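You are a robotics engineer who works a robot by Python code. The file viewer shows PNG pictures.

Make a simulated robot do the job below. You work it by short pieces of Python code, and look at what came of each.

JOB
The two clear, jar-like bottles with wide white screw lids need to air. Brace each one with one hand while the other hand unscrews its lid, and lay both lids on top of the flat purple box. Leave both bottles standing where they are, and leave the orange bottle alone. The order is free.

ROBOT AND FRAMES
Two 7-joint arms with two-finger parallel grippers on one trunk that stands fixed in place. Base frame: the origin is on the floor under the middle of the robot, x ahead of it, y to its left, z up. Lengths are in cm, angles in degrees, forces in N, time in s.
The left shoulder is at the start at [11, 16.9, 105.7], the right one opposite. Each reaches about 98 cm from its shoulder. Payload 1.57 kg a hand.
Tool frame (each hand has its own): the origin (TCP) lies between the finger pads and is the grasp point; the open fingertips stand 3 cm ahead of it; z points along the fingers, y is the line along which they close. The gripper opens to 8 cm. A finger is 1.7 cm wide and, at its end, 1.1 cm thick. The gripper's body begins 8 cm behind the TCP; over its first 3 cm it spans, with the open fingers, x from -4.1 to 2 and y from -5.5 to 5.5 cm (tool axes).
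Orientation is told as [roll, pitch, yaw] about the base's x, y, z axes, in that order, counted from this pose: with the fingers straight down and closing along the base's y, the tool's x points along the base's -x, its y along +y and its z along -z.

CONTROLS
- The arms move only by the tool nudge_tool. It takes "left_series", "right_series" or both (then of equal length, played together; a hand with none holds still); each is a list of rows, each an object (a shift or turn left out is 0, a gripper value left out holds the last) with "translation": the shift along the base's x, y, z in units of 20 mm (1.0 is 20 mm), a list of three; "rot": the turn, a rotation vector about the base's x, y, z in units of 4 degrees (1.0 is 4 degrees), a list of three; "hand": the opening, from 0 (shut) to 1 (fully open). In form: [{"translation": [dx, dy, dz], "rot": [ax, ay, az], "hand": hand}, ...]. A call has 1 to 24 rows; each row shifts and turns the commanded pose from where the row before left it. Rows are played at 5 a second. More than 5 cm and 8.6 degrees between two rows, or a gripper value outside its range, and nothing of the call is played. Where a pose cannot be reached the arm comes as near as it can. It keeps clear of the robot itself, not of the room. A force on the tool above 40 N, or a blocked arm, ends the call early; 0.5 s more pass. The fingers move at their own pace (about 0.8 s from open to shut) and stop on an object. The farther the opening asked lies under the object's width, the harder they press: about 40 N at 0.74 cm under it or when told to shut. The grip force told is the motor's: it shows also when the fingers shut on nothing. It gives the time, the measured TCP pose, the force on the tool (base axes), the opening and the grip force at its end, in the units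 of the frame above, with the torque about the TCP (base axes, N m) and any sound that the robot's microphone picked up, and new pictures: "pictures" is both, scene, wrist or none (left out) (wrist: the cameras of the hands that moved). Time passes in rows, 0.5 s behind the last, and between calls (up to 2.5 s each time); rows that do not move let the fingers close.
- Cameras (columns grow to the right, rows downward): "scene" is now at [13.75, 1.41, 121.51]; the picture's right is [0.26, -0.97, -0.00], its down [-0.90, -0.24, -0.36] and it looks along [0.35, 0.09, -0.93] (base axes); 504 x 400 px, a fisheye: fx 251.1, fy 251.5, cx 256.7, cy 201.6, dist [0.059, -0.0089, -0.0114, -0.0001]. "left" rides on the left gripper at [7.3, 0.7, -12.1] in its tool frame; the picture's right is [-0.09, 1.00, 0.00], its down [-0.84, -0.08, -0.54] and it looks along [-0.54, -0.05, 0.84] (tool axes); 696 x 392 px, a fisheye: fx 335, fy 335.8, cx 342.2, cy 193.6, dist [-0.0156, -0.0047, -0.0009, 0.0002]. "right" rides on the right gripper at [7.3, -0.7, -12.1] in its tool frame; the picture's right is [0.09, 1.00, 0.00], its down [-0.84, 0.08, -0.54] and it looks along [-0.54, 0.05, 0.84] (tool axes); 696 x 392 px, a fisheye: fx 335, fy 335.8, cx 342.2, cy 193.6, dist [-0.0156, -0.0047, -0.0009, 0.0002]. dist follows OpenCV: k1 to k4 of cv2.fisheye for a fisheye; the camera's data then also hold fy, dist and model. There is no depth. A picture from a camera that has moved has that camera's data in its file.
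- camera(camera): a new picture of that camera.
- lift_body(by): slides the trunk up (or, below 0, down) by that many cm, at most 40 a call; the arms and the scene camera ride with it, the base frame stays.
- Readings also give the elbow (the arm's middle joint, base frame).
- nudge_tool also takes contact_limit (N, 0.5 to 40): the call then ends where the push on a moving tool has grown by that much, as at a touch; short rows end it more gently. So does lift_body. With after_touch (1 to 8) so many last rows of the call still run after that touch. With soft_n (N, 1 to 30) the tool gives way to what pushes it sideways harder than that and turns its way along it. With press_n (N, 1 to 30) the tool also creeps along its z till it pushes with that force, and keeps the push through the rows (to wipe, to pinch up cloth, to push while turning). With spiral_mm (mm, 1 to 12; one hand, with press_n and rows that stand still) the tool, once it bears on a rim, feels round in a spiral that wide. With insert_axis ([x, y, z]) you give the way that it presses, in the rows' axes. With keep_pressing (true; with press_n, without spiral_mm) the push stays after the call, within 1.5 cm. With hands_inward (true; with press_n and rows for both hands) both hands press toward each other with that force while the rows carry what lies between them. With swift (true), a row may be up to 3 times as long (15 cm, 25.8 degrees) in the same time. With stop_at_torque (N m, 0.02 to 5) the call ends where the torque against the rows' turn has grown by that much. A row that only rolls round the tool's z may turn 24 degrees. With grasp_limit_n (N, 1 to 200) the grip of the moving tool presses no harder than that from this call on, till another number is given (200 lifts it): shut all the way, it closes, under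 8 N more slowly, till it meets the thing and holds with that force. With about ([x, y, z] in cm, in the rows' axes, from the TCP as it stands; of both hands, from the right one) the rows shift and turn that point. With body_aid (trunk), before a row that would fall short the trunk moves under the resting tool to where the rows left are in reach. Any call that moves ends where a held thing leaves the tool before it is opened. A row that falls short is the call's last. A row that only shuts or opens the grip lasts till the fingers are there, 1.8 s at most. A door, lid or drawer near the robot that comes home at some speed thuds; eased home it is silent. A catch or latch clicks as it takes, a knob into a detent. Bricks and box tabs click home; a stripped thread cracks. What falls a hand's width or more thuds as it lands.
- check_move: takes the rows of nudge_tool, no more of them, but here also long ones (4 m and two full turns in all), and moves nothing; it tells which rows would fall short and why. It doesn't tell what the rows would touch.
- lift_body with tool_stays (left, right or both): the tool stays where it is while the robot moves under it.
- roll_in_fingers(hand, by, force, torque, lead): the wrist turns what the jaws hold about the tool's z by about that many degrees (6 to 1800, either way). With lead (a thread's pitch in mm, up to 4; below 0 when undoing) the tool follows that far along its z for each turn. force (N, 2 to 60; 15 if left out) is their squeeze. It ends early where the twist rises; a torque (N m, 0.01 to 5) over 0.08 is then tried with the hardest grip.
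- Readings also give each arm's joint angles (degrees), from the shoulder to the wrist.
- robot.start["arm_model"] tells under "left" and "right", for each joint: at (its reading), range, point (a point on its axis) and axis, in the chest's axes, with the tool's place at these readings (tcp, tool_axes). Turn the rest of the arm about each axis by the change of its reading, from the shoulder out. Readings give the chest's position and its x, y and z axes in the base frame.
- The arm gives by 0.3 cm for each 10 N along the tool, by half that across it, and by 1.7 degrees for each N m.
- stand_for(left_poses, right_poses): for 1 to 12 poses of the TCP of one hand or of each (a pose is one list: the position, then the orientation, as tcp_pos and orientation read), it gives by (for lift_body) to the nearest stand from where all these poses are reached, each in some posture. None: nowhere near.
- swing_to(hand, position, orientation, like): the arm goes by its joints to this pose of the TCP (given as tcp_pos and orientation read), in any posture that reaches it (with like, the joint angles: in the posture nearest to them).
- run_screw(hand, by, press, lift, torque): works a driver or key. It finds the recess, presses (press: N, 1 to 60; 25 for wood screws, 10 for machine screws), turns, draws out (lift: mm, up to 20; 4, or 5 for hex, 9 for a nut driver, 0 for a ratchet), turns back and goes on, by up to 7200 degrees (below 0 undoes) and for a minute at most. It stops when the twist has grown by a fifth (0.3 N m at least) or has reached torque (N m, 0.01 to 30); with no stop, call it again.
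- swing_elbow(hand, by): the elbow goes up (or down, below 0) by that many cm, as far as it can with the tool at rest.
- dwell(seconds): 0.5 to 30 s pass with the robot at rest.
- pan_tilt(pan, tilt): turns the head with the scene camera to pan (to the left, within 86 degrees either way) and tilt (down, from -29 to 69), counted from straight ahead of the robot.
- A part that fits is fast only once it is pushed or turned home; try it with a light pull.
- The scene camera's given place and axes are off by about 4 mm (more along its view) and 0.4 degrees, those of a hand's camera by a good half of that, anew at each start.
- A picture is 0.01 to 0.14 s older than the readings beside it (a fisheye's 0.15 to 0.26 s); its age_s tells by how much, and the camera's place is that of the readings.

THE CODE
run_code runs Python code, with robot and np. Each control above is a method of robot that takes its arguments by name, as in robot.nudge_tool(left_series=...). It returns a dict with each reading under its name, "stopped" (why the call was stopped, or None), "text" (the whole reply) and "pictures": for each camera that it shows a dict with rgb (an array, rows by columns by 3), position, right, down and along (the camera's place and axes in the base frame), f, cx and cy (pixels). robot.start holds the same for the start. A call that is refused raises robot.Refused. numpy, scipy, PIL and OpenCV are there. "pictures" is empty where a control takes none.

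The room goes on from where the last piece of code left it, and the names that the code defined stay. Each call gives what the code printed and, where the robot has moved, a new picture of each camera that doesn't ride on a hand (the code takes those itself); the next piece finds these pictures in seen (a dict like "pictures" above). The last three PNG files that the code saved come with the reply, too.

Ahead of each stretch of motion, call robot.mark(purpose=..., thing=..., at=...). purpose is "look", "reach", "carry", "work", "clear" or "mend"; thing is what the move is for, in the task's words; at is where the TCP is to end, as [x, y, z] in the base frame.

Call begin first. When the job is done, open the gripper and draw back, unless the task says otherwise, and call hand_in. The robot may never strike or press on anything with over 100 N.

Request:
begin()

```text
The code runs in /workdir/runs/start0.
time_s: 0.0
left_tcp_pos: [56.64, 13.89, 41.69]
left_orientation: [0.0, 0.0, 0.1]
left_force: [0.3, 0.1, 0.9]
left_ft_torque: [0.01, 0.0, 0.0]
left_opening: 8.0
left_grasp_force: 0.0
left_joint angles: [-0.9, 9.1, -3.0, 21.3, -5.9, -37.5, 1.4]
left_elbow: [36.77, 14.14, 65.06]
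right_tcp_pos: [50.19, -27.88, 41.49]
right_orientation: [0.0, 0.1, 0.0]
right_force: [0.1, -0.9, -0.1]
right_ft_torque: [-0.02, -0.01, -0.03]
right_opening: 8.03
right_grasp_force: 0.1
right_joint angles: [11.2, 5.4, 6.5, 25.6, 14.2, -39.4, -8.0]
right_elbow: [31.14, -25.34, 63.35]
trunk travel left (down, up): [-37.1, 51.9]
chest position: [0.24, -0.1, 97.16]
chest axes: [[1.0, -0.0002, -0.0025], [0.0002, 1.0, 0.0003], [0.0025, -0.0003, 1.0]]
head pan, tilt: [14.9, 68.8]
at 0 s; pictures: scene
```

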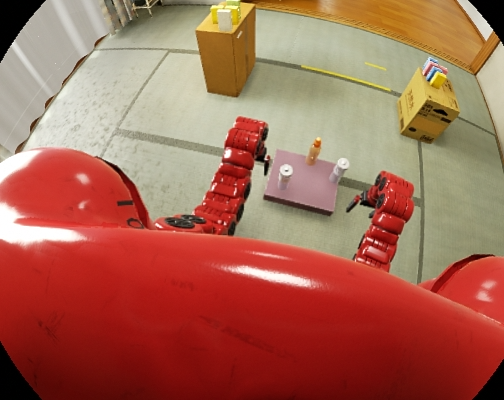

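```python
from PIL import Image
import cv2, json
print(robot.start.keys())
print(json.dumps(robot.start['arm_model']))
P={}
for c in ['scene','left','right']:
    r=robot.camera(camera=c)
    p=r['pictures'][c]; P[c]=p
    print(c,{k:v for k,v in p.items() if k!='rgb'})
    if c!='scene': Image.fromarray(p['rgb']).resize((1392,784),Image.LANCZOS).save(c+'.png')
Image.fromarray(P['scene']['rgb'][110:240,230:400]).resize((170*7,130*7),Image.LANCZOS).save('scene.png')
```

```text
dict_keys(['stopped', 'text', 'time_s', 'left_tcp_pos', 'left_orientation', 'left_force', 'left_ft_torque', 'left_opening', 'left_grasp_force', 'left_joint angles', 'left_elbow', 'right_tcp_pos', 'right_orientation', 'right_force', 'right_ft_torque', 'right_opening', 'right_grasp_force', 'right_joint angles', 'right_elbow', 'trunk travel left (down, up)', 'chest position', 'chest axes', 'head pan, tilt', 'pictures', 'arm_model'])
{"left": {"at": [-0.89, 9.1, -3.05, 21.32, -5.86, -37.5, 1.42], "range": [[-141.0, 141.0], [-24.0, 37.0], [-36.0, 36.0], [-17.0, 37.0], [-164.0, 164.0], [-39.0, 39.0], [-172.0, 172.0]], "point": [[10.74, 16.97, 8.58], [13.5, 16.92, -11.07], [18.79, 16.53, -21.28], [36.87, 14.35, -31.92], [42.18, 14.22, -29.7], [56.29, 13.86, -33.61], [56.32, 13.86, -39.61]], "axis": [[-0.0025, 0.0003, 1.0], [-0.0467, -2.9996, 0.0009], [1.7748, -0.0273, 0.9216], [-0.2574, -3.9738, 0.3779], [-0.922, 0.023, -0.3866], [-0.0751, -2.9991, 0.0009], [-0.0041, 0.0004, 1.0]], "slides": [false, false, false, false, false, false, false], "tcp": [56.38, 13.85, -55.11], "tool_axes": [[-1.0, 0.0003, -0.0041], [0.0003, 1.0, -0.0004], [0.0041, -0.0004, -1.0]]}, "right": {"at": [11.17, 5.44, 6.49, 25.58, 14.19, -39.4, -8.03], "range": [[-141.0, 141.0], [-24.0, 37.0], [-36.0, 36.0], [-17.0, 37.0], [-164.0,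 164.0], [-39.0, 39.0], [-172.0, 172.0]], "point": [[10.74, -16.9, 8.59], [12.39, -17.22, -11.29], [15.45, -18.49, -22.3], [30.9, -25.18, -33.58], [35.91, -25.88, -30.84], [49.9, -27.86, -33.77], [49.92, -27.86, -39.77]], "axis": [[0.0025, -0.0003, -1.0], [-0.581, -2.9432, -0.0005], [-1.8817, 0.3716, -0.5668], [-1.0048, -3.7748, 0.8612], [0.8707, -0.1231, 0.4762], [-0.4196, -2.9705, -0.0007], [0.0041, -0.0003, -1.0]], "slides": [false, false, false, false, false, false, false], "tcp": [49.98, -27.87, -55.27], "tool_axes": [[-1.0, 0.0001, -0.0041], [0.0001, 1.0, -0.0003], [0.0041, -0.0003, -1.0]]}}
scene {'position': array([ 13.75,   1.41, 121.51]), 'right': array([ 0.2576, -0.9663, -0.001 ]), 'down': array([-0.9015, -0.24  , -0.3602]), 'along': array([ 0.3478,  0.0936, -0.9329]), 'f': 251.1, 'cx': 256.7, 'cy': 201.6, 'fy': 251.5, 'dist': array([ 0.059 , -0.0089, -0.0114, -0.0001]), 'model': 'fisheye', 'age_s': 0.187}
left {'position': array([49.32, 14.42, 53.86]), 'right': array([ 9.190e-02,  9.958e-01, -1.000e-04]), 'down': array([ 0.8375, -0.0771,  0.5409]), 'along': array([ 0.5387, -0.0498, -0.841 ]), 'f': 335.0, 'cx': 342.2, 'cy': 193.6, 'fy': 335.8, 'dist': array([-0.0156, -0.0047, -0.0009,  0.0002]), 'model': 'fisheye', 'age_s': 0.189}
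right {'position': array([ 42.79, -28.51,  53.74]), 'right': array([-9.140e-02,  9.958e-01,  4.000e-04]), 'down': array([0.8363, 0.0765, 0.5429]), 'along': array([ 0.5406,  0.0499, -0.8398]), 'f': 335.0, 'cx': 342.2, 'cy': 193.6, 'fy': 335.8, 'dist': array([-0.0156, -0.0047, -0.0009,  0.0002]), 'model': 'fisheye', 'age_s': 0.194}
at 0 s; pictures: left.png, right.png, scene.png
```

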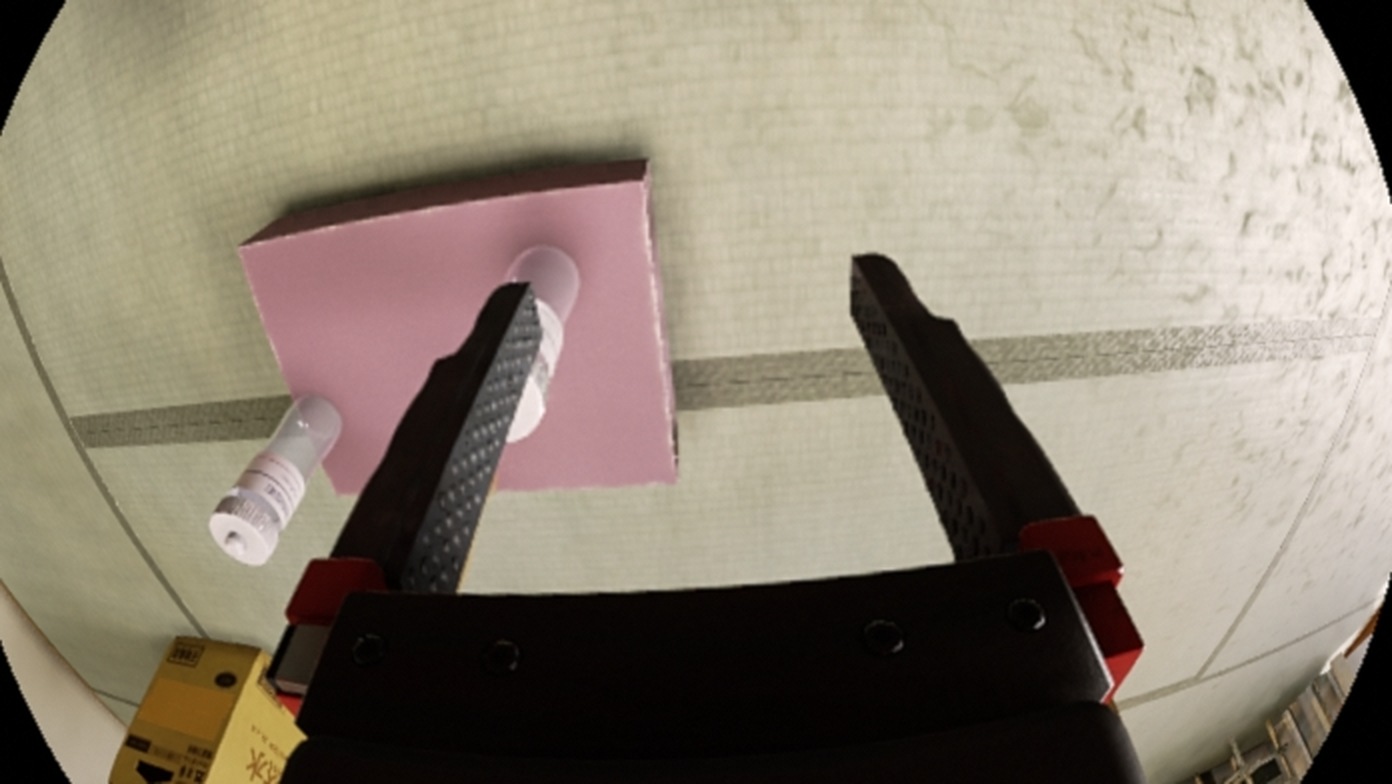

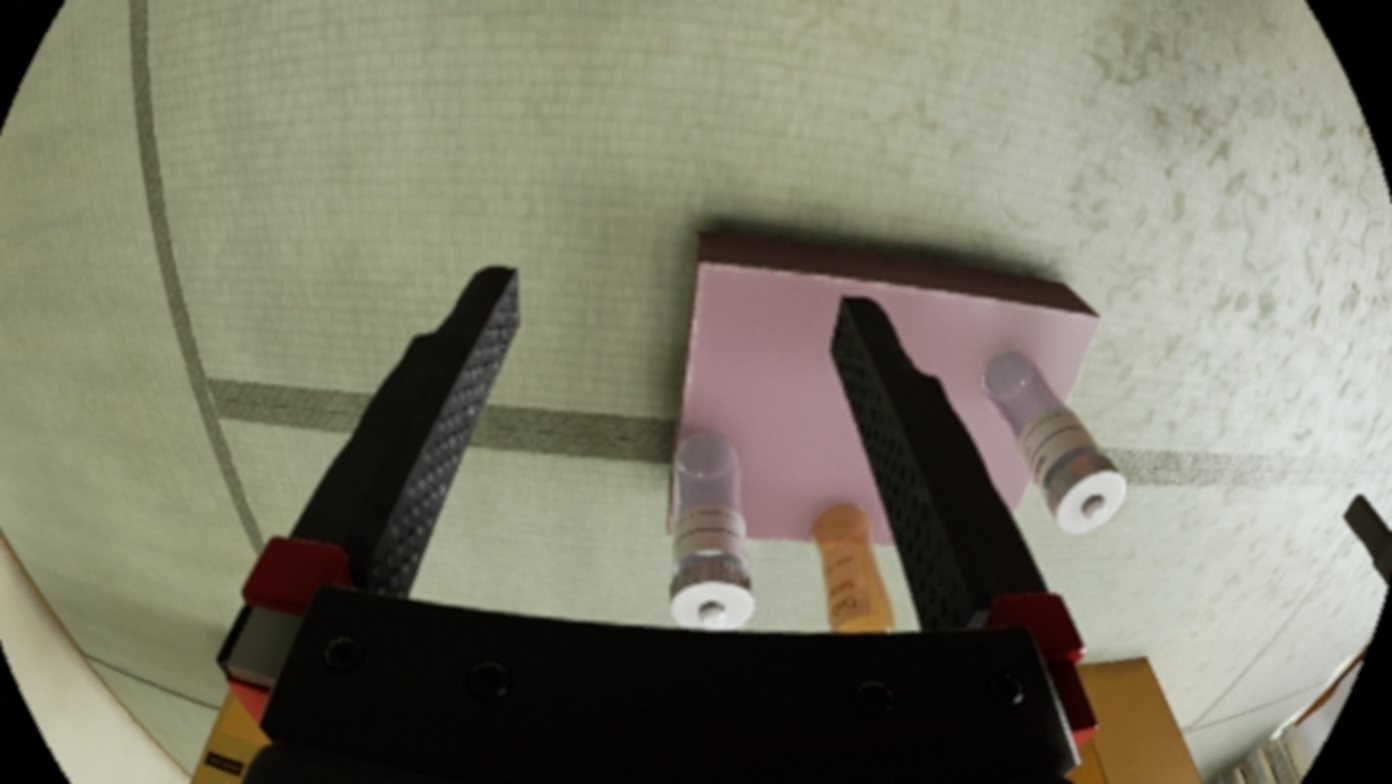

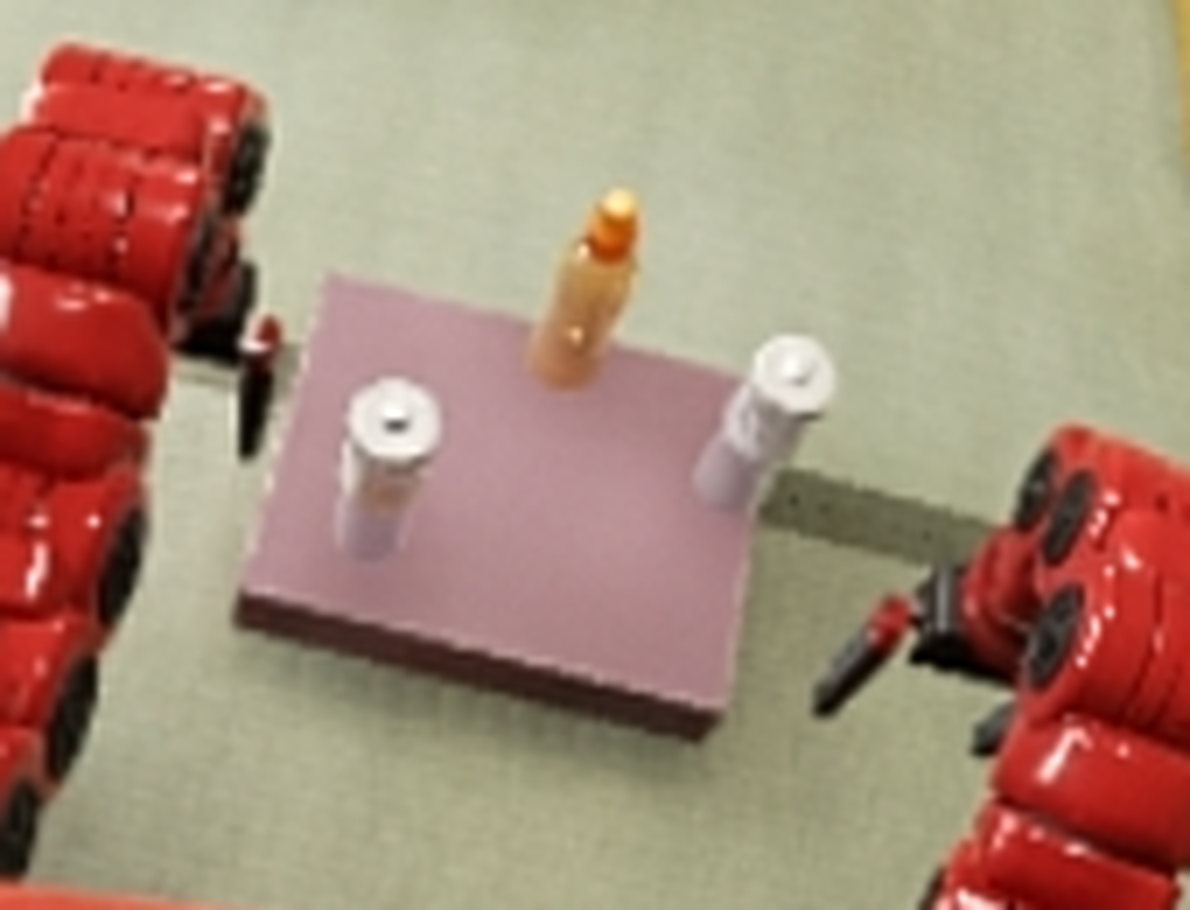

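```python
def ray(p,u,v):
    x=(u-p['cx'])/p['f']; y=(v-p['cy'])/p['fy']; td=np.hypot(x,y); k=p['dist']; t=td
    for _ in range(30):
        t=td/(1+k[0]*t**2+k[1]*t**4+k[2]*t**6+k[3]*t**8)
    s=np.sin(t)/max(td,1e-9)
    d=p['right']*x*s+p['down']*y*s+p['along']*np.cos(t)
    return np.array(p['position'],float),d/np.linalg.norm(d)
def proj(p,X):
    X=np.atleast_2d(X)-p['position']; x=X@p['right']; y=X@p['down']; z=X@p['along']
    r=np.hypot(x,y); t=np.arctan2(r,z); k=p['dist']; td=t*(1+k[0]*t**2+k[1]*t**4+k[2]*t**6+k[3]*t**8)
    return np.stack([p['cx']+p['f']*td*x/r,p['cy']+p['fy']*td*y/r],1)
def tri(rs):
    A=np.zeros((3,3));b=np.zeros(3)
    for o,d in rs:
        M=np.eye(3)-np.outer(d,d);A+=M;b+=M@o
    X=np.linalg.solve(A,b)
    return X.round(2),[round(float(np.linalg.norm(np.cross(X-o,d))),2) for o,d in rs]
def onz(r,z):
    o,d=r; return (o+d*(z-o[2])/d[2]).round(2)
S=lambda u,v: ray(P['scene'],230+(u+.5)/7-.5,110+(v+.5)/7-.5)
L=lambda u,v: ray(P['left'],(u+.5)/2-.5,(v+.5)/2-.5)
R=lambda u,v: ray(P['right'],(u+.5)/2-.5,(v+.5)/2-.5)
print('near left top',tri([S(240,590),L(646,180),R(1099,318)]))
print('near right top',tri([S(727,712),L(241,246),R(700,262)]))
print('near left bot',tri([S(234,627),L(648,159),R(1062,283)]))
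print('far left top',tri([S(331,273),L(677,483)]))
print('lid R',tri([S(795,374),L(243,538),R(712,605)]))
print('lid L',tri([S(395,419),R(1091,502)]))
print('base R',tri([S(725,483),L(316,420),R(706,456)]))
print('base L',tri([S(371,532),L(545,280),R(1009,374)]))
print('base O',tri([S(563,362),R(842,527)]))
def crop(p,x0,y0,x1,y1,s,name):
    Image.fromarray(p['rgb'][y0:y1,x0:x1]).resize(((x1-x0)*s,(y1-y0)*s),Image.BICUBIC).save(name)
crop(P['left'],90,185,190,295,8,'a.png')
crop(P['right'],320,165,580,325,5,'b.png')
```

```text
near left top (array([61.63, 10.51,  7.05]), [0.31, 0.09, 0.39])
near right top (array([ 61.44, -25.41,   6.84]), [0.31, 0.15, 0.32])
near left bot (array([61.7 , 10.51, -0.34]), [0.45, 0.26, 0.33])
far left top (array([87.18, 10.15,  9.74]), [0.12, 0.12])
lid R (array([ 79.11, -22.89,  24.09]), [0.51, 0.05, 0.52])
lid L (array([68.35,  2.53, 24.19]), [0.3, 0.3])
base R (array([ 78.74, -22.84,   8.26]), [0.78, 0.3, 0.53])
base L (array([67.96,  2.29,  8.1 ]), [0.4, 0.21, 0.21])
base O (array([85.97, -8.87,  8.1 ]), [0.72, 0.72])
at 0 s; pictures: a.png, b.png
```

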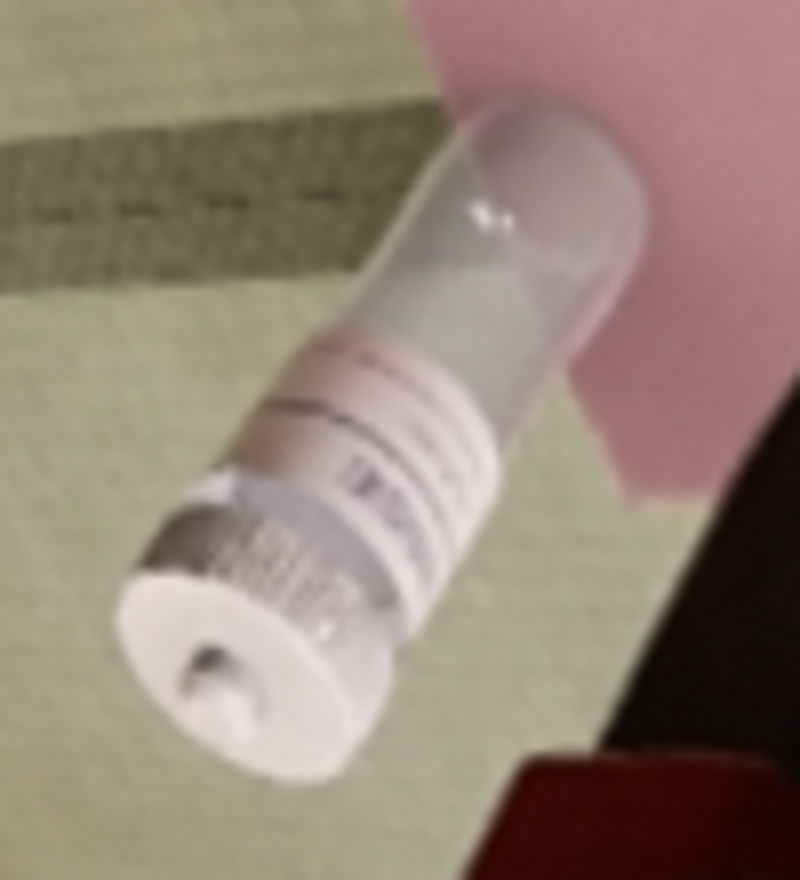

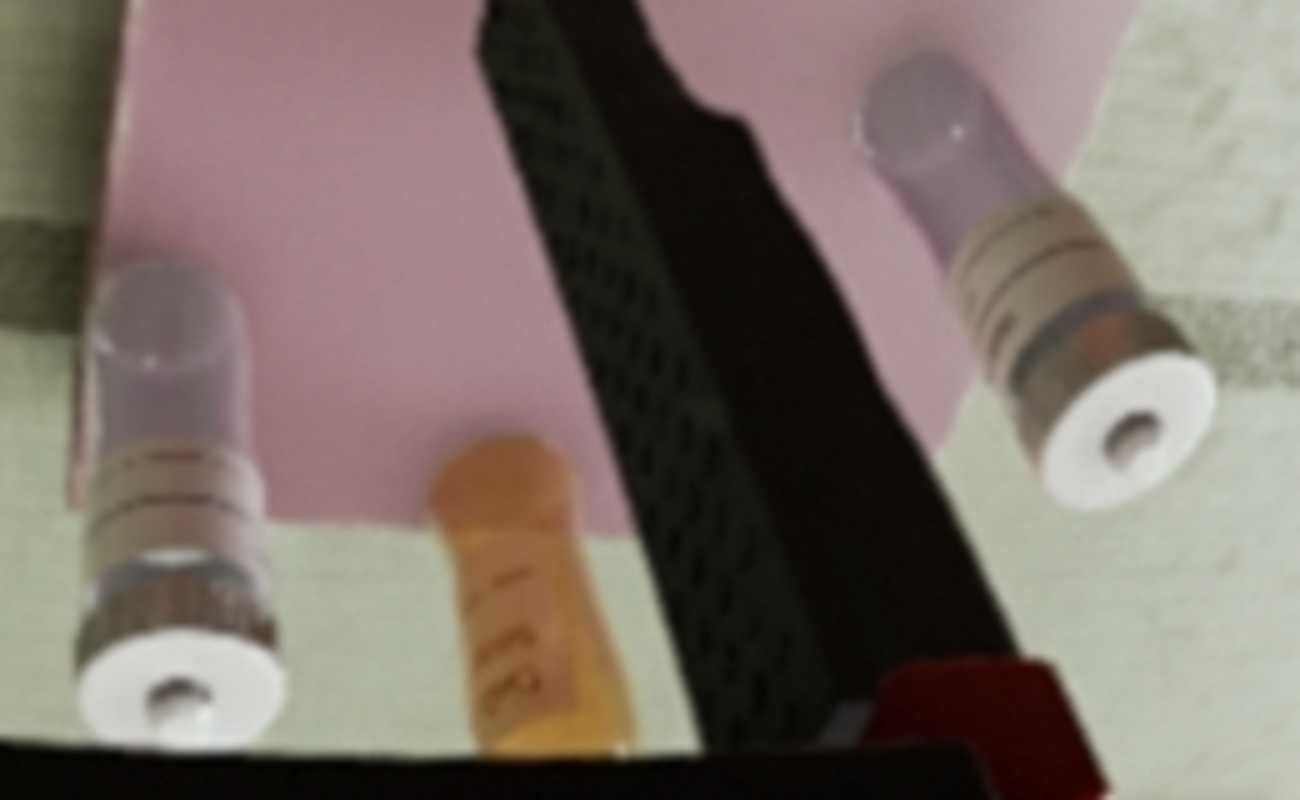

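```python
from scipy.optimize import least_squares
A=lambda u,v: ray(P['left'],90+(u+.5)/8-.5,185+(v+.5)/8-.5)
B=lambda u,v: ray(P['right'],320+(u+.5)/5-.5,165+(v+.5)/5-.5)
def circfit(rs,x0,z=None):
    def f(q):
        zz=q[2] if z is None else z
        out=[]
        for o,d in rs:
            X=o+d*(zz-o[2])/d[2]; out.append(np.hypot(*(X[:2]-q[:2]))-q[3])
        return out
    s=least_squares(f,x0); return s.x.round(2),np.round(np.std(s.fun),3)
ra=[A(*p) for p in [(118,615),(135,580),(170,572),(230,585),(290,625),(335,685),(348,735),(335,772),(295,785),(230,765),(170,715),(130,660)]]
rb=[B(*p) for p in [(78,692),(95,660),(135,637),(185,630),(240,640),(275,663),(286,692),(270,722),(235,742),(125,740),(92,720)]]
rs=[S(*p) for p in [(752,375),(765,347),(795,336),(824,347),(836,375),(824,403),(795,414),(765,403)]]
print('lidR',circfit(ra+rb,[79,-23,24,2.6]),circfit(ra+rb+rs,[79,-23,24,2.6]))
for z in (23.5,24,24.5):
    print(z,circfit(ra,[79,-23,24,2.6],z),circfit(rb,[79,-23,24,2.6],z),circfit(rs,[79,-23,24,2.6],z))
rb2=[B(*p) for p in [(1040,470),(1052,428),(1090,385),(1140,357),(1180,352),(1208,368),(1215,400),(1195,445),(1150,488),(1100,508),(1062,502)]]
rs2=[S(*p) for p in [(350,419),(363,390),(395,379),(428,391),(441,419),(428,448),(395,460),(363,448)]]
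print('lidL',circfit(rb2+rs2,[68,2,24,2.6]))
for z in (23.5,24,24.5):
    print(z,circfit(rb2,[68,2,24,2.6],z),circfit(rs2,[68,2,24,2.6],z))
def overlay(p,box,s,circs,name,pts=[]):
    x0,y0,x1,y1=box
    im=np.array(Image.fromarray(p['rgb'][y0:y1,x0:x1]).resize(((x1-x0)*s,(y1-y0)*s),Image.BICUBIC))
    a=np.linspace(0,2*np.pi,48)
    for (x,y,z,r) in circs:
        uv=proj(p,np.stack([x+r*np.cos(a),y+r*np.sin(a),z+0*a],1))
        for u,v in uv: cv2.circle(im,(int((u-x0+.5)*s),int((v-y0+.5)*s)),1,(0,255,0),-1)
    for X in pts:
        u,v=proj(p,np.array(X,float))[0]; cv2.circle(im,(int((u-x0+.5)*s),int((v-y0+.5)*s)),3,(0,0,255),-1)
    Image.fromarray(im).save(name)
cs=[]
for c in [(79.1,-22.9),(68.35,2.5)]:
    cs+=[(*c,24,2.7),(*c,21.8,2.7),(*c,7.3,2.6),(*c,15,2.6)]
overlay(P['left'],(90,70,350,295),5,cs,'a.png')
overlay(P['right'],(320,105,580,325),5,cs,'b.png')
```

```text
lidR (array([ 79.11, -23.16,  24.49,   2.83]), np.float64(0.212)) (array([ 78.69, -22.83,  24.72,   2.86]), np.float64(0.392))
23.5 (array([ 79.86, -24.38, 109.73,   2.96]), np.float64(0.094)) (array([ 80.67, -23.01,  24.01,   2.91]), np.float64(0.063)) (array([ 79.08, -22.55,  24.  ,   3.01]), np.float64(0.2))
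24 (array([ 79.36, -23.74,  24.  ,   2.91]), np.float64(0.093)) (array([ 80.04, -23.1 ,  24.  ,   2.86]), np.float64(0.062)) (array([ 78.75, -22.43,  24.04,   2.99]), np.float64(0.199))
24.5 (array([ 78.86, -23.1 ,  24.  ,   2.86]), np.float64(0.091)) (array([ 79.41, -23.2 ,  24.65,   2.81]), np.float64(0.061)) (array([ 78.42, -22.31,  21.35,   2.98]), np.float64(0.198))
lidL (array([68.25,  2.45, 24.5 ,  2.92]), np.float64(0.25))
23.5 (array([69.41,  3.42, 24.42,  3.04]), np.float64(0.029)) (array([68.42,  2.58, 96.18,  2.93]), np.float64(0.054))
24 (array([68.97,  2.9 , 24.26,  2.99]), np.float64(0.028)) (array([68.14,  2.58, 24.  ,  2.91]), np.float64(0.053))
24.5 (array([68.53,  2.37, 24.12,  2.94]), np.float64(0.028)) (array([67.86,  2.57, 24.  ,  2.9 ]), np.float64(0.053))
at 0 s; pictures: a.png, b.png
```

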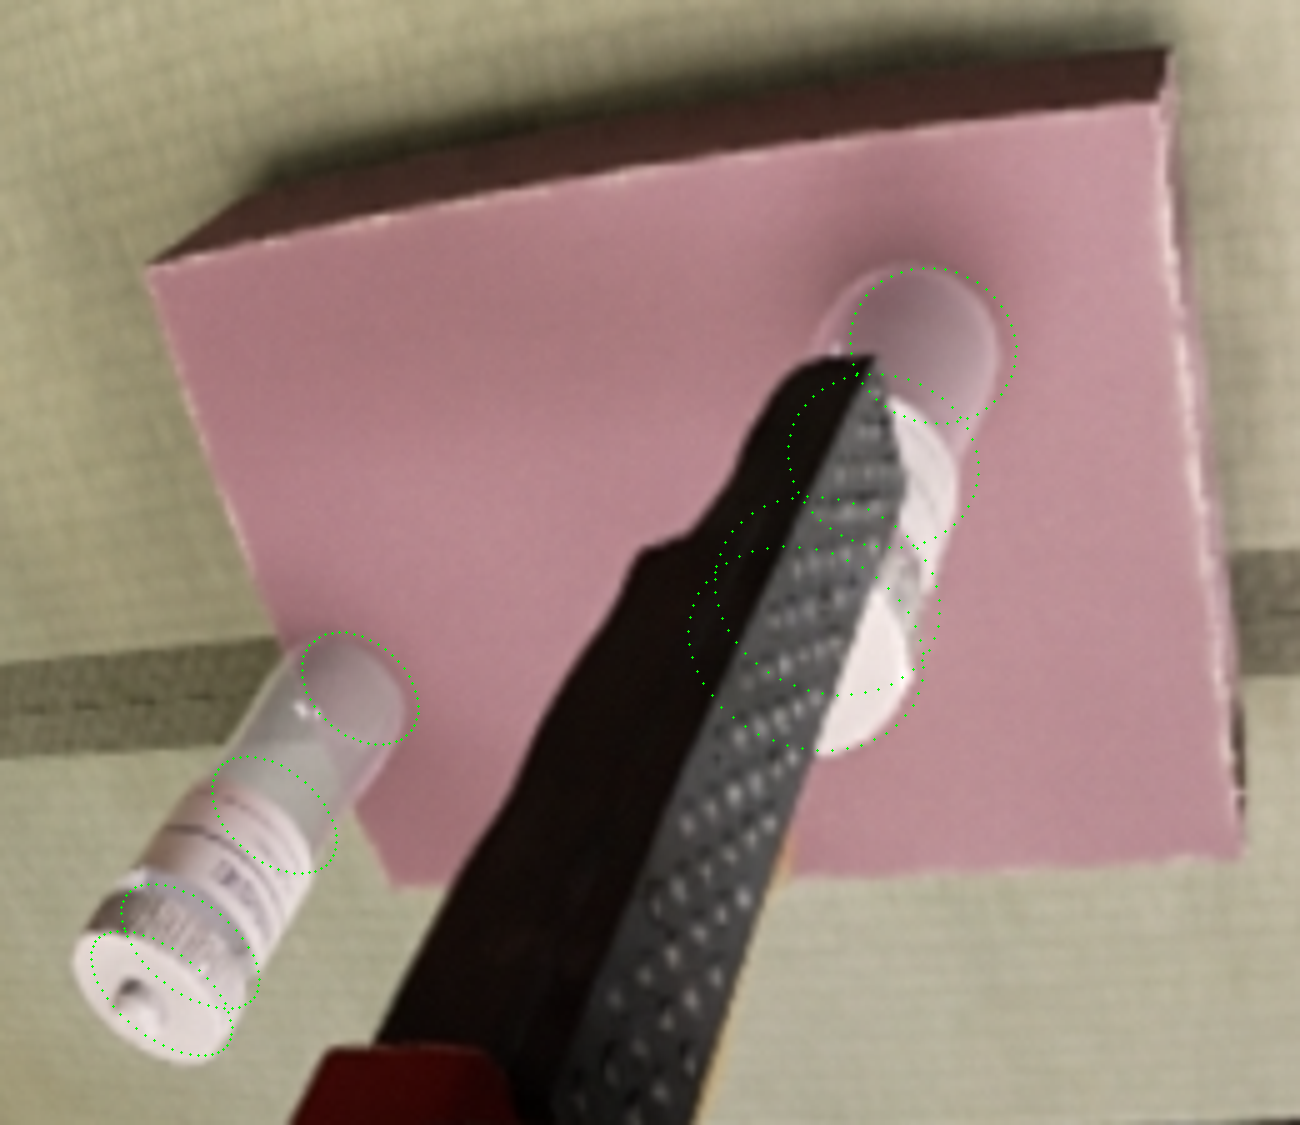

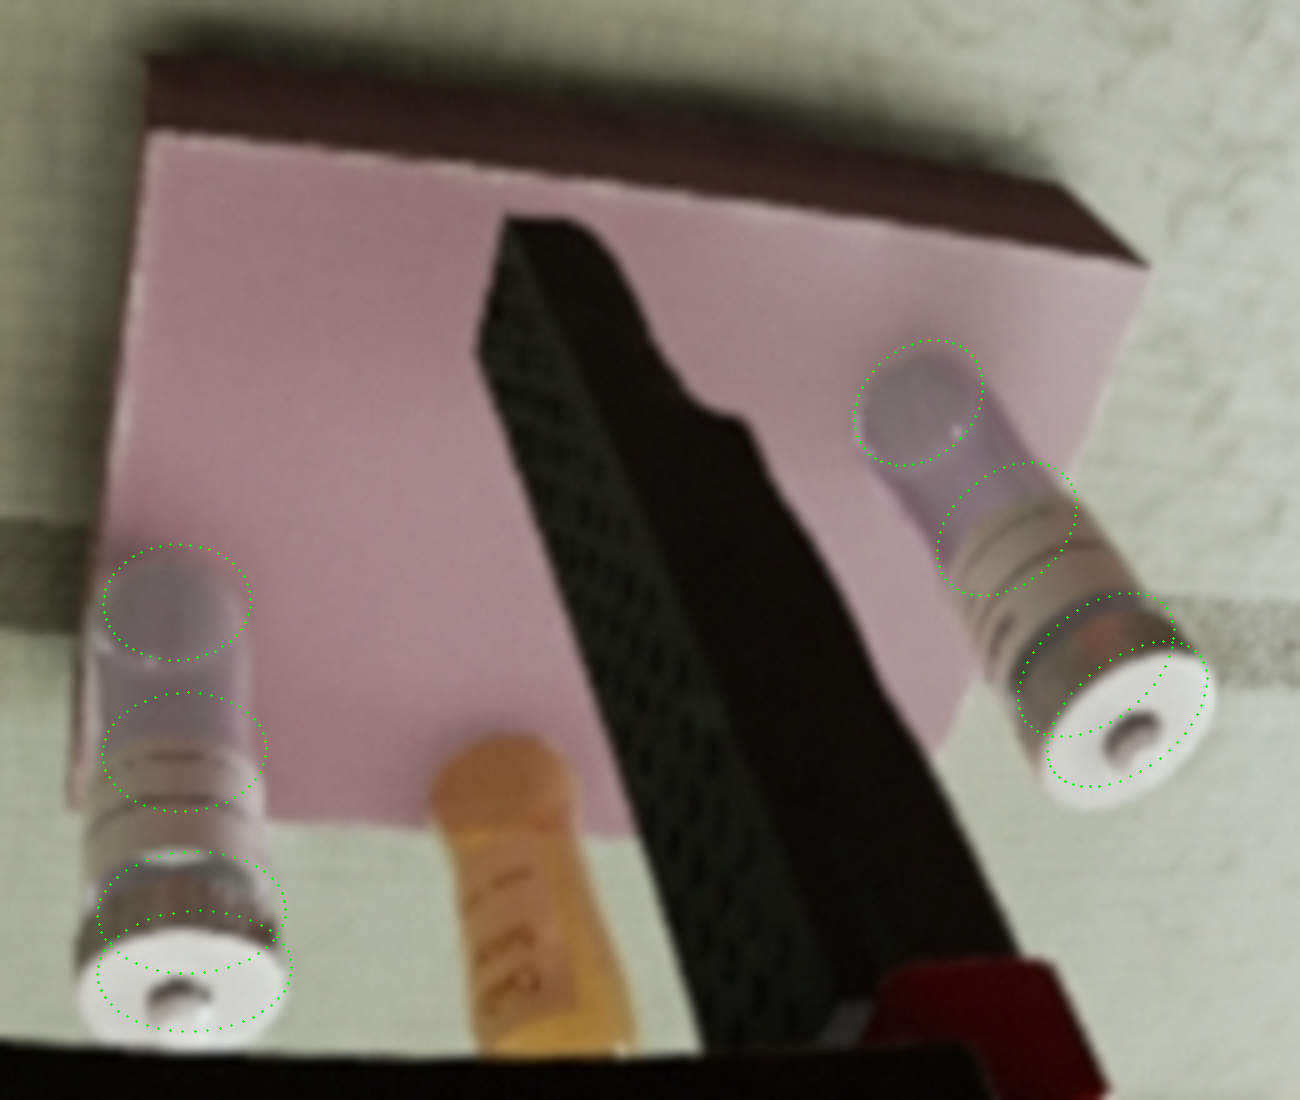

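```python
print('orange top', onz(S(618,203),26),onz(S(618,203),28),onz(S(618,203),24), onz(R(842,527),7.3))
print('far corners',onz(L(677,483),7.3),onz(L(337,494),7.3),onz(R(668,532),7.3))
def sf(**k):
    try:
        r=robot.stand_for(**k); return r['text']
    except robot.Refused as e: return 'REF '+str(e)
for nm,k in [
 ('R lid right',dict(right_poses=[[79.1,-23.2,25.5,0,0,0],[79.1,-23.2,31,0,0,0]])),
 ('R lid left',dict(left_poses=[[79.1,-23.2,25.5,0,0,0]])),
 ('L lid right',dict(right_poses=[[68.4,2.2,25.5,0,0,0],[68.4,2.2,31,0,0,0]])),
 ('drop right',dict(right_poses=[[74,-10,10.4,0,0,0],[67,-13,10.4,0,0,0]])),
 ('R brace left',dict(left_poses=[[79.1,-23.2,14.5,0,-65,-35]])),
 ('R brace left pre',dict(left_poses=[[70,-17,16,0,-65,-35]])),
 ('L brace left',dict(left_poses=[[68.4,2.2,14.5,0,-65,-35]])),
 ('L brace left pre',dict(left_poses=[[60,8,16,0,-65,-35]])),
 ('L brace left mid',dict(left_poses=[[57,-5,18,0,-65,-35]])),
 ('all',dict(left_poses=[[79.1,-23.2,14.5,0,-65,-35],[68.4,2.2,14.5,0,-65,-35],[60,8,16,0,-65,-35],[57,-5,18,0,-65,-35]],right_poses=[[79.1,-23.2,25.5,0,0,0],[79.1,-23.2,31,0,0,0],[68.4,2.2,25.5,0,0,0],[68.4,2.2,31,0,0,0],[74,-10,10.4,0,0,0],[67,-13,10.4,0,0,0]])),
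]:
    print(nm,':',sf(**k))
```

```text
orange top [87.29 -8.57 26.  ] [85.75 -8.36 28.  ] [88.83 -8.78 24.  ] [87.62 -8.72  7.3 ]
far corners [89.39  9.99  7.3 ] [ 88.91 -25.67   7.3 ] [ 89.51 -25.87   7.3 ]
R lid right : by: None
R lid left : by: None
L lid right : by: -30.0
drop right : by: None
R brace left : by: None
R brace left pre : by: -30.0
L brace left : by: -30.0
L brace left pre : by: -20.0
L brace left mid : by: -20.0
all : by: None
at 0 s; pictures: scene
```

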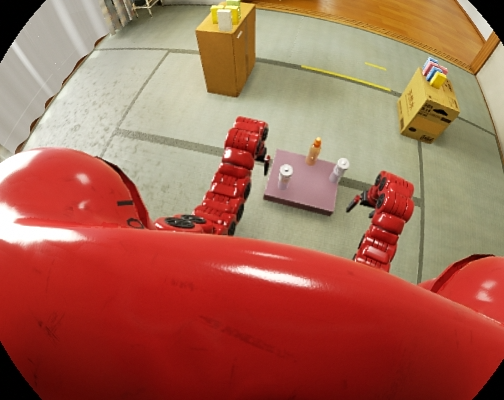

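```python
from scipy.spatial.transform import Rotation as Rot
AM=robot.start['arm_model']
R0=np.diag([-1.,1,-1])
def o2R(o): return Rot.from_euler('xyz',o,degrees=True).as_matrix()@R0
def R2o(Rm): return Rot.from_matrix(Rm@R0.T).as_euler('xyz',degrees=True)
CA=np.array(robot.start['chest axes']).T; CP=np.array(robot.start['chest position'])
def fk(h,q,dz=0,allp=False):
    m=AM[h]; Rm=np.eye(3); t=np.zeros(3); pts=[]
    for i in range(7):
        p=np.array(m['point'][i]); pts.append(Rm@p+t)
        Ri=Rot.from_rotvec(np.array(m['axis'][i])*np.radians(q[i]-m['at'][i])).as_matrix()
        t=t+Rm@(p-Ri@p); Rm=Rm@Ri
    X=Rm@np.array(m['tcp'])+t; T=Rm@np.array(m['tool_axes']).T
    off=CP+[0,0,dz]
    if allp: return np.array([CA@p+off for p in pts+[X]])
    return CA@X+off, CA@T
def ik(h,pose,dz,q0=None,n=1):
    m=AM[h]; lo,hi=np.array(m['range']).T; Rt=o2R(pose[3:]); best=None
    rng=np.random.default_rng(0)
    for k in range(n):
        q=np.clip(np.array(m['at'] if q0 is None else q0,float),lo+.01,hi-.01) if k==0 else rng.uniform(lo,hi)*0.6
        qi=q.copy()
        def f(q):
            X,T=fk(h,q,dz)
            return np.r_[X-pose[:3],Rot.from_matrix(T@Rt.T).as_rotvec()*57.3,(q-qi)*1e-3]
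        s=least_squares(f,q,bounds=(lo,hi),max_nfev=80)
        e=(np.linalg.norm(s.fun[:3]),np.linalg.norm(s.fun[3:6]))
        if best is None or sum(e)<sum(best[1])-0.02: best=(s.x.round(1),e)
    return best[0],np.round(best[1],2)
for nm,h,p in [('Rlid','right',[79.1,-23.2,25.5,0,0,0]),('Rlid up','right',[79.1,-23.2,30,0,0,0]),('Llid','right',[68.4,2.2,25.5,0,0,0]),('Llid left','left',[68.4,2.2,25.5,0,0,0]),
  ('drop','right',[74,-10,10.4,0,0,0]),('drop','right',[67,-13,10.4,0,0,0]),
  ('Rbr','left',[79.1,-23.2,14.5,0,-65,-35]),('Rbr','left',[79.1,-23.2,14.5,0,-60,-30]),('Rbr','left',[79.1,-23.2,16,0,-80,-30]),('Rbr','left',[79.1,-23.2,18,0,-90,-30]),('Lbr','left',[68.4,2.2,14.5,0,-65,-35])]:
    for dz in (-37,-33):
        print(nm,p,dz,*ik(h,np.array(p,float),dz,n=2))
```

```text
Rlid [79.1, -23.2, 25.5, 0, 0, 0] -37 [  2.7  21.2   1.5  13.4   1.5 -37.2  -4.8] [15.33  5.71]
Rlid [79.1, -23.2, 25.5, 0, 0, 0] -33 [  2.7  20.    1.5  13.4   1.6 -36.   -4.7] [15.57  5.73]
Rlid up [79.1, -23.2, 30, 0, 0, 0] -37 [  2.7  22.5   1.5  13.4   1.3 -38.5  -4.8] [15.34  5.75]
Rlid up [79.1, -23.2, 30, 0, 0, 0] -33 [  2.7  21.3   1.5  13.4   1.5 -37.3  -4.8] [15.32  5.71]
Llid [68.4, 2.2, 25.5, 0, 0, 0] -37 [-21.   21.2   1.5  13.4   1.5 -38.   18.9] [8.44 3.15]
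Llid [68.4, 2.2, 25.5, 0, 0, 0] -33 [-21.   19.8   1.5  13.4   1.7 -36.7  19. ] [8.68 3.22]
Llid left [68.4, 2.2, 25.5, 0, 0, 0] -37 [-13.2  22.4  -0.7  12.1  -0.6 -37.9  14.2] [4.93 1.84]
Llid left [68.4, 2.2, 25.5, 0, 0, 0] -33 [-13.2  21.   -0.7  12.1  -0.7 -36.5  14.2] [5.19 1.93]
drop [74, -10, 10.4, 0, 0, 0] -37 [ -8.8  16.5   1.5  13.4   1.9 -32.9   7. ] [13.08  4.6 ]
drop [74, -10, 10.4, 0, 0, 0] -33 [ -8.8  15.3   1.5  13.4   2.  -31.6   7. ] [14.2   4.86]
drop [67, -13, 10.4, 0, 0, 0] -37 [ -6.6  15.9   1.5  13.4   2.  -33.    4.7] [6.91 2.44]
drop [67, -13, 10.4, 0, 0, 0] -33 [ -6.6  14.6   1.5  13.4   2.1 -31.6   4.8] [8.12 2.78]
Rbr [79.1, -23.2, 14.5, 0, -65, -35] -37 [-26.1  14.9  -0.6  12.2  12.5  -9.9 -15.1] [11.44  0.79]
Rbr [79.1, -23.2, 14.5, 0, -65, -35] -33 [-26.1  13.8  -0.6  12.3  13.1  -9.  -16. ] [13.18  1.06]
Rbr [79.1, -23.2, 14.5, 0, -60, -30] -37 [-29.5  15.5  -0.6  12.1  -1.3 -11.5   0.6] [11.43  0.52]
Rbr [79.1, -23.2, 14.5, 0, -60, -30] -33 [-29.5  14.4  -0.6  12.1  -1.3 -10.5   0.5] [13.08  0.34]
Rbr [79.1, -23.2, 16, 0, -80, -30] -37 [-29.3  13.9  -0.5  12.1   0.   -3.8  -0.8] [11.36  1.21]
Rbr [79.1, -23.2, 16, 0, -80, -30] -33 [-29.2  12.8  -0.6  12.1   0.3  -2.9  -1.2] [13.26  1.63]
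Rbr [79.1, -23.2, 18, 0, -90, -30] -37 [-29.2  13.4  -0.6  12.1   0.3  -0.2  -1.2] [11.69  1.99]
Rbr [79.1, -23.2, 18, 0, -90, -30] -33 [-29.3  12.4  -0.6  12.1   0.1   0.6  -1. ] [13.63  2.51]
Lbr [68.4, 2.2, 14.5, 0, -65, -35] -37 [  7.5   5.9  -3.4  22.3  38.8 -19.7 -48.8] [0. 0.]
Lbr [68.4, 2.2, 14.5, 0, -65, -35] -33 [ 13.4   7.1  -5.3  15.3  51.4 -15.  -73.9] [0. 0.]
at 0 s; pictures: none, as the robot has not moved
```

```python
st=robot.start
def cur(h,s=None):
    s=s or st
    return np.r_[s[h+'_tcp_pos'],s[h+'_orientation']].astype(float)
def row(a,b,hand=None):
    a=np.array(a,float);b=np.array(b,float)
    r={'translation':((b[:3]-a[:3])/2).tolist(),'rot':(Rot.from_matrix(o2R(b[3:])@o2R(a[3:]).T).as_rotvec(degrees=True)/4).tolist()}
    if hand is not None: r['hand']=float(hand)
    return r
def cm(**k):
    try: return robot.check_move(**k)['text']
    except robot.Refused as e: return 'REF '+str(e)
print(cm(right_series=[row(cur('right'),[79.1,-23.2,25.5,0,0,0])]))
print(cm(left_series=[row(cur('left'),[79.1,-23.2,14.5,0,-65,-30])]))
print(cm(right_series=[row(cur('right'),[79.1,-23.2,25.5+37,0,0,0])]))
print(cm(left_series=[row(cur('left'),[79.1,-23.2,14.5+37,0,-65,-30])]))
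print(cm(right_series=[row(cur('right'),[67,-13,10.4+37,0,0,0])]))
```

```text
right hand would fall short: row 1 (row 1: the arm can't take that pose from this posture; short by 19.3 cm and 0.0 degrees; no clear posture reaches the last pose from here; with body_aid the robot looks for a place from which the rows are in reach)
left hand would fall short: row 1 (row 1: the arm can't take that pose from this posture; short by 29.8 cm and 41.0 degrees; no clear posture reaches the last pose from here; with body_aid the robot looks for a place from which the rows are in reach)
right hand would fall short: row 1 (row 1: the arm can't take that pose from this posture; short by 9.1 cm and 0.0 degrees; no clear posture reaches the last pose from here; it does with the tool turned by [0.0, -15.0, 0.0] degrees about the base axes; with body_aid the robot looks for a place from which the rows are in reach)
left hand would fall short: row 1 (row 1: the arm can't take that pose from this posture; short by 4.0 cm and 6.0 degrees; the last pose is in reach with the trunk moved by -10.0 cm; with body_aid the robot looks for a place from which the rows are in reach)
every row is in reach
at 0 s; pictures: scene
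```

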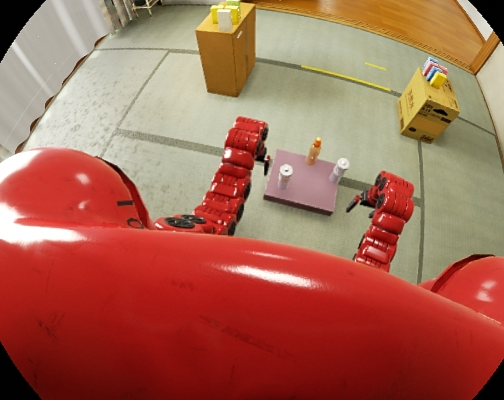

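```python
import time
t0=time.time()
def ok(h,pose,dz=37):
    p=list(map(float,pose)); p[2]+=dz
    r=robot.stand_for(**{h+'_poses':[p]})
    return r.get('by')
for pit in (0,-3,-6,-9,-12,-15,-20):
    print('right pitch',pit,[ok('right',[79.1,-23.2,25.5,0,pit,-5],dz) for dz in (37,33)],round(time.time()-t0,1))
for x in (78,77,76,75,74,73):
    print('right x',x,[ok('right',[x,-23.2,25.5,0,0,-5],dz) for dz in (37,33)],round(time.time()-t0,1))
```

```text
right pitch 0 [None, None] 0.2
right pitch -3 [None, None] 0.5
right pitch -6 [None, None] 0.7
right pitch -9 [None, None] 1.0
right pitch -12 [None, None] 1.3
right pitch -15 [-10.0, -10.0] 1.6
right pitch -20 [-20.0, -20.0] 1.9
right x 78 [None, None] 2.2
right x 77 [None, None] 2.4
right x 76 [None, None] 2.9
right x 75 [None, None] 3.2
right x 74 [None, None] 3.5
right x 73 [None, None] 3.7
at 0 s; pictures: scene
```

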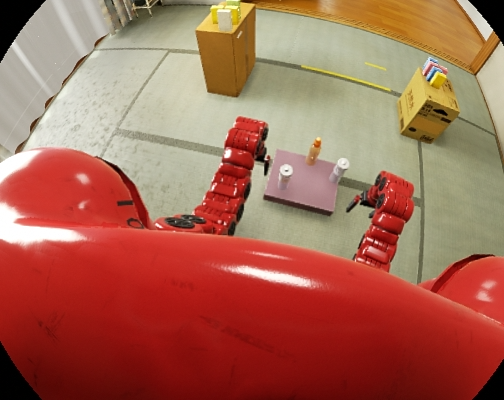

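```python
def chk(h,poses,dz=37,s=None):
    a=cur(h,s); rows=[]
    for p in poses:
        p=np.array(p,float); p[2]+=dz; rows.append(row(a,p)); a=p
    t=cm(**{h+'_series':rows})
    return t.replace("the arm can't take that pose from this posture; ","").replace('; with body_aid the robot looks for a place from which the rows are in reach','')
for pit in (-8,-10,-12,-14,-16,-20):
    print('right pitch',pit,chk('right',[[60,-23.2,20,0,pit,-5],[79.1,-23.2,25.5,0,pit,-5]]))
for x in (76,74,73,72,71,70):
    print('right x',x,chk('right',[[60,-23.2,15,0,0,-5],[x,-23.2,25.5,0,0,-5]]))
for z in (14,17,19):
  for pit in (-55,-65,-75):
    for back in (0,2):
        print('left',z,pit,back,chk('left',[[65,0,15,0,pit,-20],[79.1-back*.866,-23.2+back*.5,z,0,pit,-30]]))
```

```text
right pitch -8 right hand would fall short: row 2 (row 2: short by 3.3 cm and 0.0 degrees; no clear posture reaches the last pose from here; it does with the tool turned by [10.0, -11.0, 1.0] degrees about the base axes)
right pitch -10 right hand would fall short: row 2 (row 2: short by 2.4 cm and 0.0 degrees; no clear posture reaches the last pose from here; it does with the tool turned by [9.0, -11.0, 2.0] degrees about the base axes)
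right pitch -12 right hand would fall short: row 2 (row 2: short by 1.4 cm and 0.0 degrees; no clear posture reaches the last pose from here; it does with the tool turned by [9.0, -11.0, 2.0] degrees about the base axes)
right pitch -14 right hand would fall short: row 2 (row 2: short by 0.5 cm and 0.0 degrees; the last pose is in reach with the trunk moved by -5.0 cm)
right pitch -16 every row is in reach
right pitch -20 every row is in reach
right x 76 right hand would fall short: row 2 (row 2: short by 4.4 cm and 0.0 degrees; no clear posture reaches the last pose from here; it does with the tool turned by [10.0, -11.0, 0.0] degrees about the base axes)
right x 74 right hand would fall short: row 2 (row 2: short by 1.9 cm and 0.0 degrees; no clear posture reaches the last pose from here; it does with the tool turned by [10.0, -11.0, 0.0] degrees about the base axes)
right x 73 right hand would fall short: row 2 (row 2: short by 0.5 cm and 0.0 degrees; no clear posture reaches the last pose from here; it does with the tool turned by [10.0, -11.0, 0.0] degrees about the base axes)
right x 72 every row is in reach
right x 71 every row is in reach
right x 70 every row is in reach
left 14 -55 0 left hand would fall short: row 2 (row 2: short by 3.7 cm and 1.0 degrees; the last pose is in reach with the trunk moved by -10.0 cm)
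left 14 -55 2 left hand would fall short: row 2 (row 2: short by 1.5 cm and 1.0 degrees; the last pose is in reach with the trunk moved by -5.0 cm)
left 14 -65 0 left hand would fall short: row 2 (row 2: short by 3.5 cm and 1.0 degrees; the last pose is in reach with the trunk moved by -10.0 cm)
left 14 -65 2 left hand would fall short: row 2 (row 2: short by 1.4 cm and 1.0 degrees; the last pose is in reach with the trunk moved by -5.0 cm)
left 14 -75 0 left hand would fall short: row 2 (row 2: short by 4.7 cm and 2.0 degrees; the last pose is in reach with the trunk moved by -10.0 cm)
left 14 -75 2 left hand would fall short: row 2 (row 2: short by 2.6 cm and 1.0 degrees; the last pose is in reach with the trunk moved by -5.0 cm)
left 17 -55 0 left hand would fall short: row 2 (row 2: short by 2.2 cm and 1.0 degrees; the last pose is in reach with the trunk moved by -5.0 cm)
left 17 -55 2 every row is in reach
left 17 -65 0 left hand would fall short: row 2 (row 2: short by 1.8 cm and 1.0 degrees; the last pose is in reach with the trunk moved by -5.0 cm)
left 17 -65 2 every row is in reach
left 17 -75 0 left hand would fall short: row 2 (row 2: short by 2.8 cm and 1.0 degrees; the last pose is in reach with the trunk moved by -5.0 cm)
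left 17 -75 2 left hand would fall short: row 2 (row 2: short by 0.4 cm and 0.0 degrees; the last pose is in reach with the trunk moved by -5.0 cm)
left 19 -55 0 left hand would fall short: row 2 (row 2: short by 1.2 cm and 0.0 degrees; the last pose is in reach with the trunk moved by -5.0 cm)
left 19 -55 2 every row is in reach
left 19 -65 0 left hand would fall short: row 2 (row 2: short by 0.6 cm and 0.0 degrees; the last pose is in reach with the trunk moved by -5.0 cm)
left 19 -65 2 every row is in reach
left 19 -75 0 left hand would fall short: row 2 (row 2: short by 1.3 cm and 0.0 degrees; the last pose is in reach with the trunk moved by -5.0 cm)
left 19 -75 2 every row is in reach
at 0 s; pictures: scene
```

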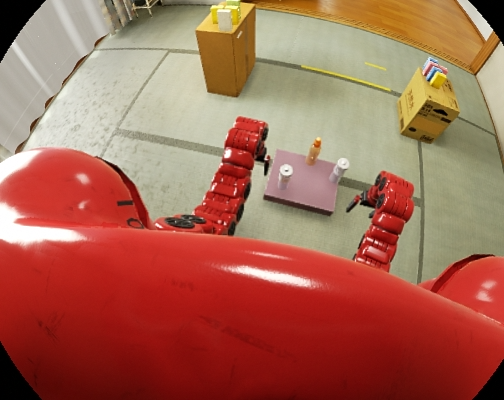

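```python
import re
def short(t):
    if t.startswith('every'): return 'ok'
    m=re.findall(r'short by ([\d.]+) cm and ([\d.]+)',t)
    return '/'.join(m[-1]) if m else t
for z in (30,36,42,48,54,60,64,68,72,76):
    print(z,[(r,short(chk('right',[[11+r*np.cos(.15),-16.9+r*np.sin(.15),z,0,0,0]],dz=0))) for r in (44,50,54,57,60,62)])
```

```text
30 [(44, 'ok'), (50, '1.3/0.0'), (54, '5.5/0.0'), (57, '8.4/0.0'), (60, '11.3/0.0'), (62, '13.2/0.0')]
36 [(44, 'ok'), (50, 'ok'), (54, '1.1/0.0'), (57, '4.6/0.0'), (60, '7.9/0.0'), (62, '10.0/0.0')]
42 [(44, 'ok'), (50, 'ok'), (54, 'ok'), (57, '1.0/0.0'), (60, '4.7/0.0'), (62, '7.1/0.0')]
48 [(44, 'ok'), (50, 'ok'), (54, 'ok'), (57, 'ok'), (60, '1.7/0.0'), (62, '4.4/0.0')]
54 [(44, 'ok'), (50, 'ok'), (54, 'ok'), (57, 'ok'), (60, 'ok'), (62, '2.2/0.0')]
60 [(44, '5.6/1.0'), (50, '4.7/0.0'), (54, 'ok'), (57, 'ok'), (60, 'ok'), (62, '0.5/0.0')]
64 [(44, '10.6/0.0'), (50, '10.7/0.0'), (54, '9.4/0.0'), (57, 'ok'), (60, 'ok'), (62, 'ok')]
68 [(44, '14.9/0.0'), (50, '15.4/0.0'), (54, '15.4/0.0'), (57, '14.0/0.0'), (60, 'ok'), (62, 'ok')]
72 [(44, '19.0/0.0'), (50, '19.7/0.0'), (54, '20.0/0.0'), (57, '20.1/0.0'), (60, '18.6/0.0'), (62, 'ok')]
76 [(44, '23.0/0.0'), (50, '23.7/0.0'), (54, '24.3/0.0'), (57, '24.7/0.0'), (60, '24.7/0.0'), (62, '24.1/0.0')]
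at 0 s; pictures: scene
```

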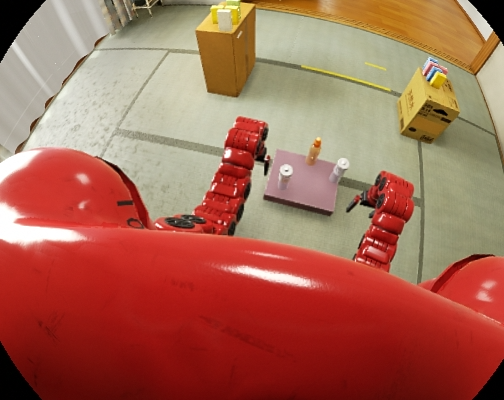

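```python
def chk2(Lp,Rp,s=None):
    k={}
    for h,ps in (('left',Lp),('right',Rp)):
        a=cur(h,s); rows=[]
        for p in ps:
            rows.append(row(a,p)); a=np.array(p,float)
        k[h+'_series']=rows
    return cm(**k).replace("the arm can't take that pose from this posture; ","").replace('; with body_aid the robot looks for a place from which the rows are in reach','')
def brace(c,z,back,along=0,pit=-65,yaw=-30):
    T=o2R([0,pit,yaw]); d=np.array([np.cos(np.radians(yaw)),np.sin(np.radians(yaw)),0])
    return np.r_[np.array([c[0],c[1],z])-back*d-along*T[:,2],0,pit,yaw]
up=lambda p,dz: np.array(p,float)+[0,0,dz,0,0,0]
cL=np.array([68.4,2.2]); cR=np.array([79.1,-23.2])
lpre=brace(cL,14.5,.7,7.5); lg=brace(cL,14.5,.7)
print(lpre,lg)
Lp=[cur('left'),up(lpre,23.5),up(lpre,37),up(lg,37),up(lg,37),up(lg,37),up(lg,37),up(lg,37),up(lg,37)]
Rp=[up(cur('right'),12),[*cL,53.5,0,0,-140],[*cL,67,0,0,-140],[*cL,67,0,0,-140],[*cL,62.5,0,0,-140],[*cL,62.5,0,0,-30],[*cL,62.5,0,0,80],[*cL,62.5,0,0,180],[*cL,66.5,0,0,180]]
print(chk2(Lp,Rp))
for dz in (12,13,14,15): print(dz,chk('right',[up(cur('right'),dz),[*cL,41.5+dz,0,0,-140]],dz=0))
def cone(c,zc,lean,yaw,ahead=2.0):
    T=o2R([0,-lean,yaw]); return np.r_[np.array([c[0],c[1],zc])-ahead*T[:,2],0,-lean,yaw]
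for lean in (20,24,28,32):
    print(lean,[(y,short(chk('right',[[60,-20,15,0,-lean,-5],cone(cR,23.6,lean,-5),cone(cR,23.6,lean,y)]))) for y in (-75,-65,-55,-45,-35,25,35,45,55,65)])
```

```text
[ 61.90714046   5.9486542   17.66963696   0.         -65.
 -30.        ] [ 67.79378222   2.55        14.5          0.         -65.
 -30.        ]
every row is in reach
12 every row is in reach
13 every row is in reach
14 every row is in reach
15 right hand would fall short: row 1, 2 (row 1: joint 3, 6 at its end (1 is at the shoulder); short by 0.9 cm and 0.0 degrees; another posture of the arm reaches the last pose)
20 [(-75, '0.5/27.0'), (-65, '0.3/18.0'), (-55, '0.2/8.0'), (-45, 'ok'), (-35, 'ok'), (25, 'ok'), (35, 'ok'), (45, '0.2/8.0'), (55, '0.3/19.0'), (65, '0.4/29.0')]
24 [(-75, '0.3/22.0'), (-65, '0.4/11.0'), (-55, 'ok'), (-45, 'ok'), (-35, 'ok'), (25, 'ok'), (35, 'ok'), (45, 'ok'), (55, '0.2/12.0'), (65, '0.4/22.0')]
28 [(-75, '0.3/17.0'), (-65, '0.2/7.0'), (-55, 'ok'), (-45, 'ok'), (-35, 'ok'), (25, 'ok'), (35, 'ok'), (45, 'ok'), (55, '0.2/8.0'), (65, '0.4/17.0')]
32 [(-75, '0.3/15.0'), (-65, '0.1/5.0'), (-55, 'ok'), (-45, 'ok'), (-35, 'ok'), (25, 'ok'), (35, 'ok'), (45, 'ok'), (55, '0.1/5.0'), (65, '0.3/15.0')]
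at 0 s; pictures: scene
```

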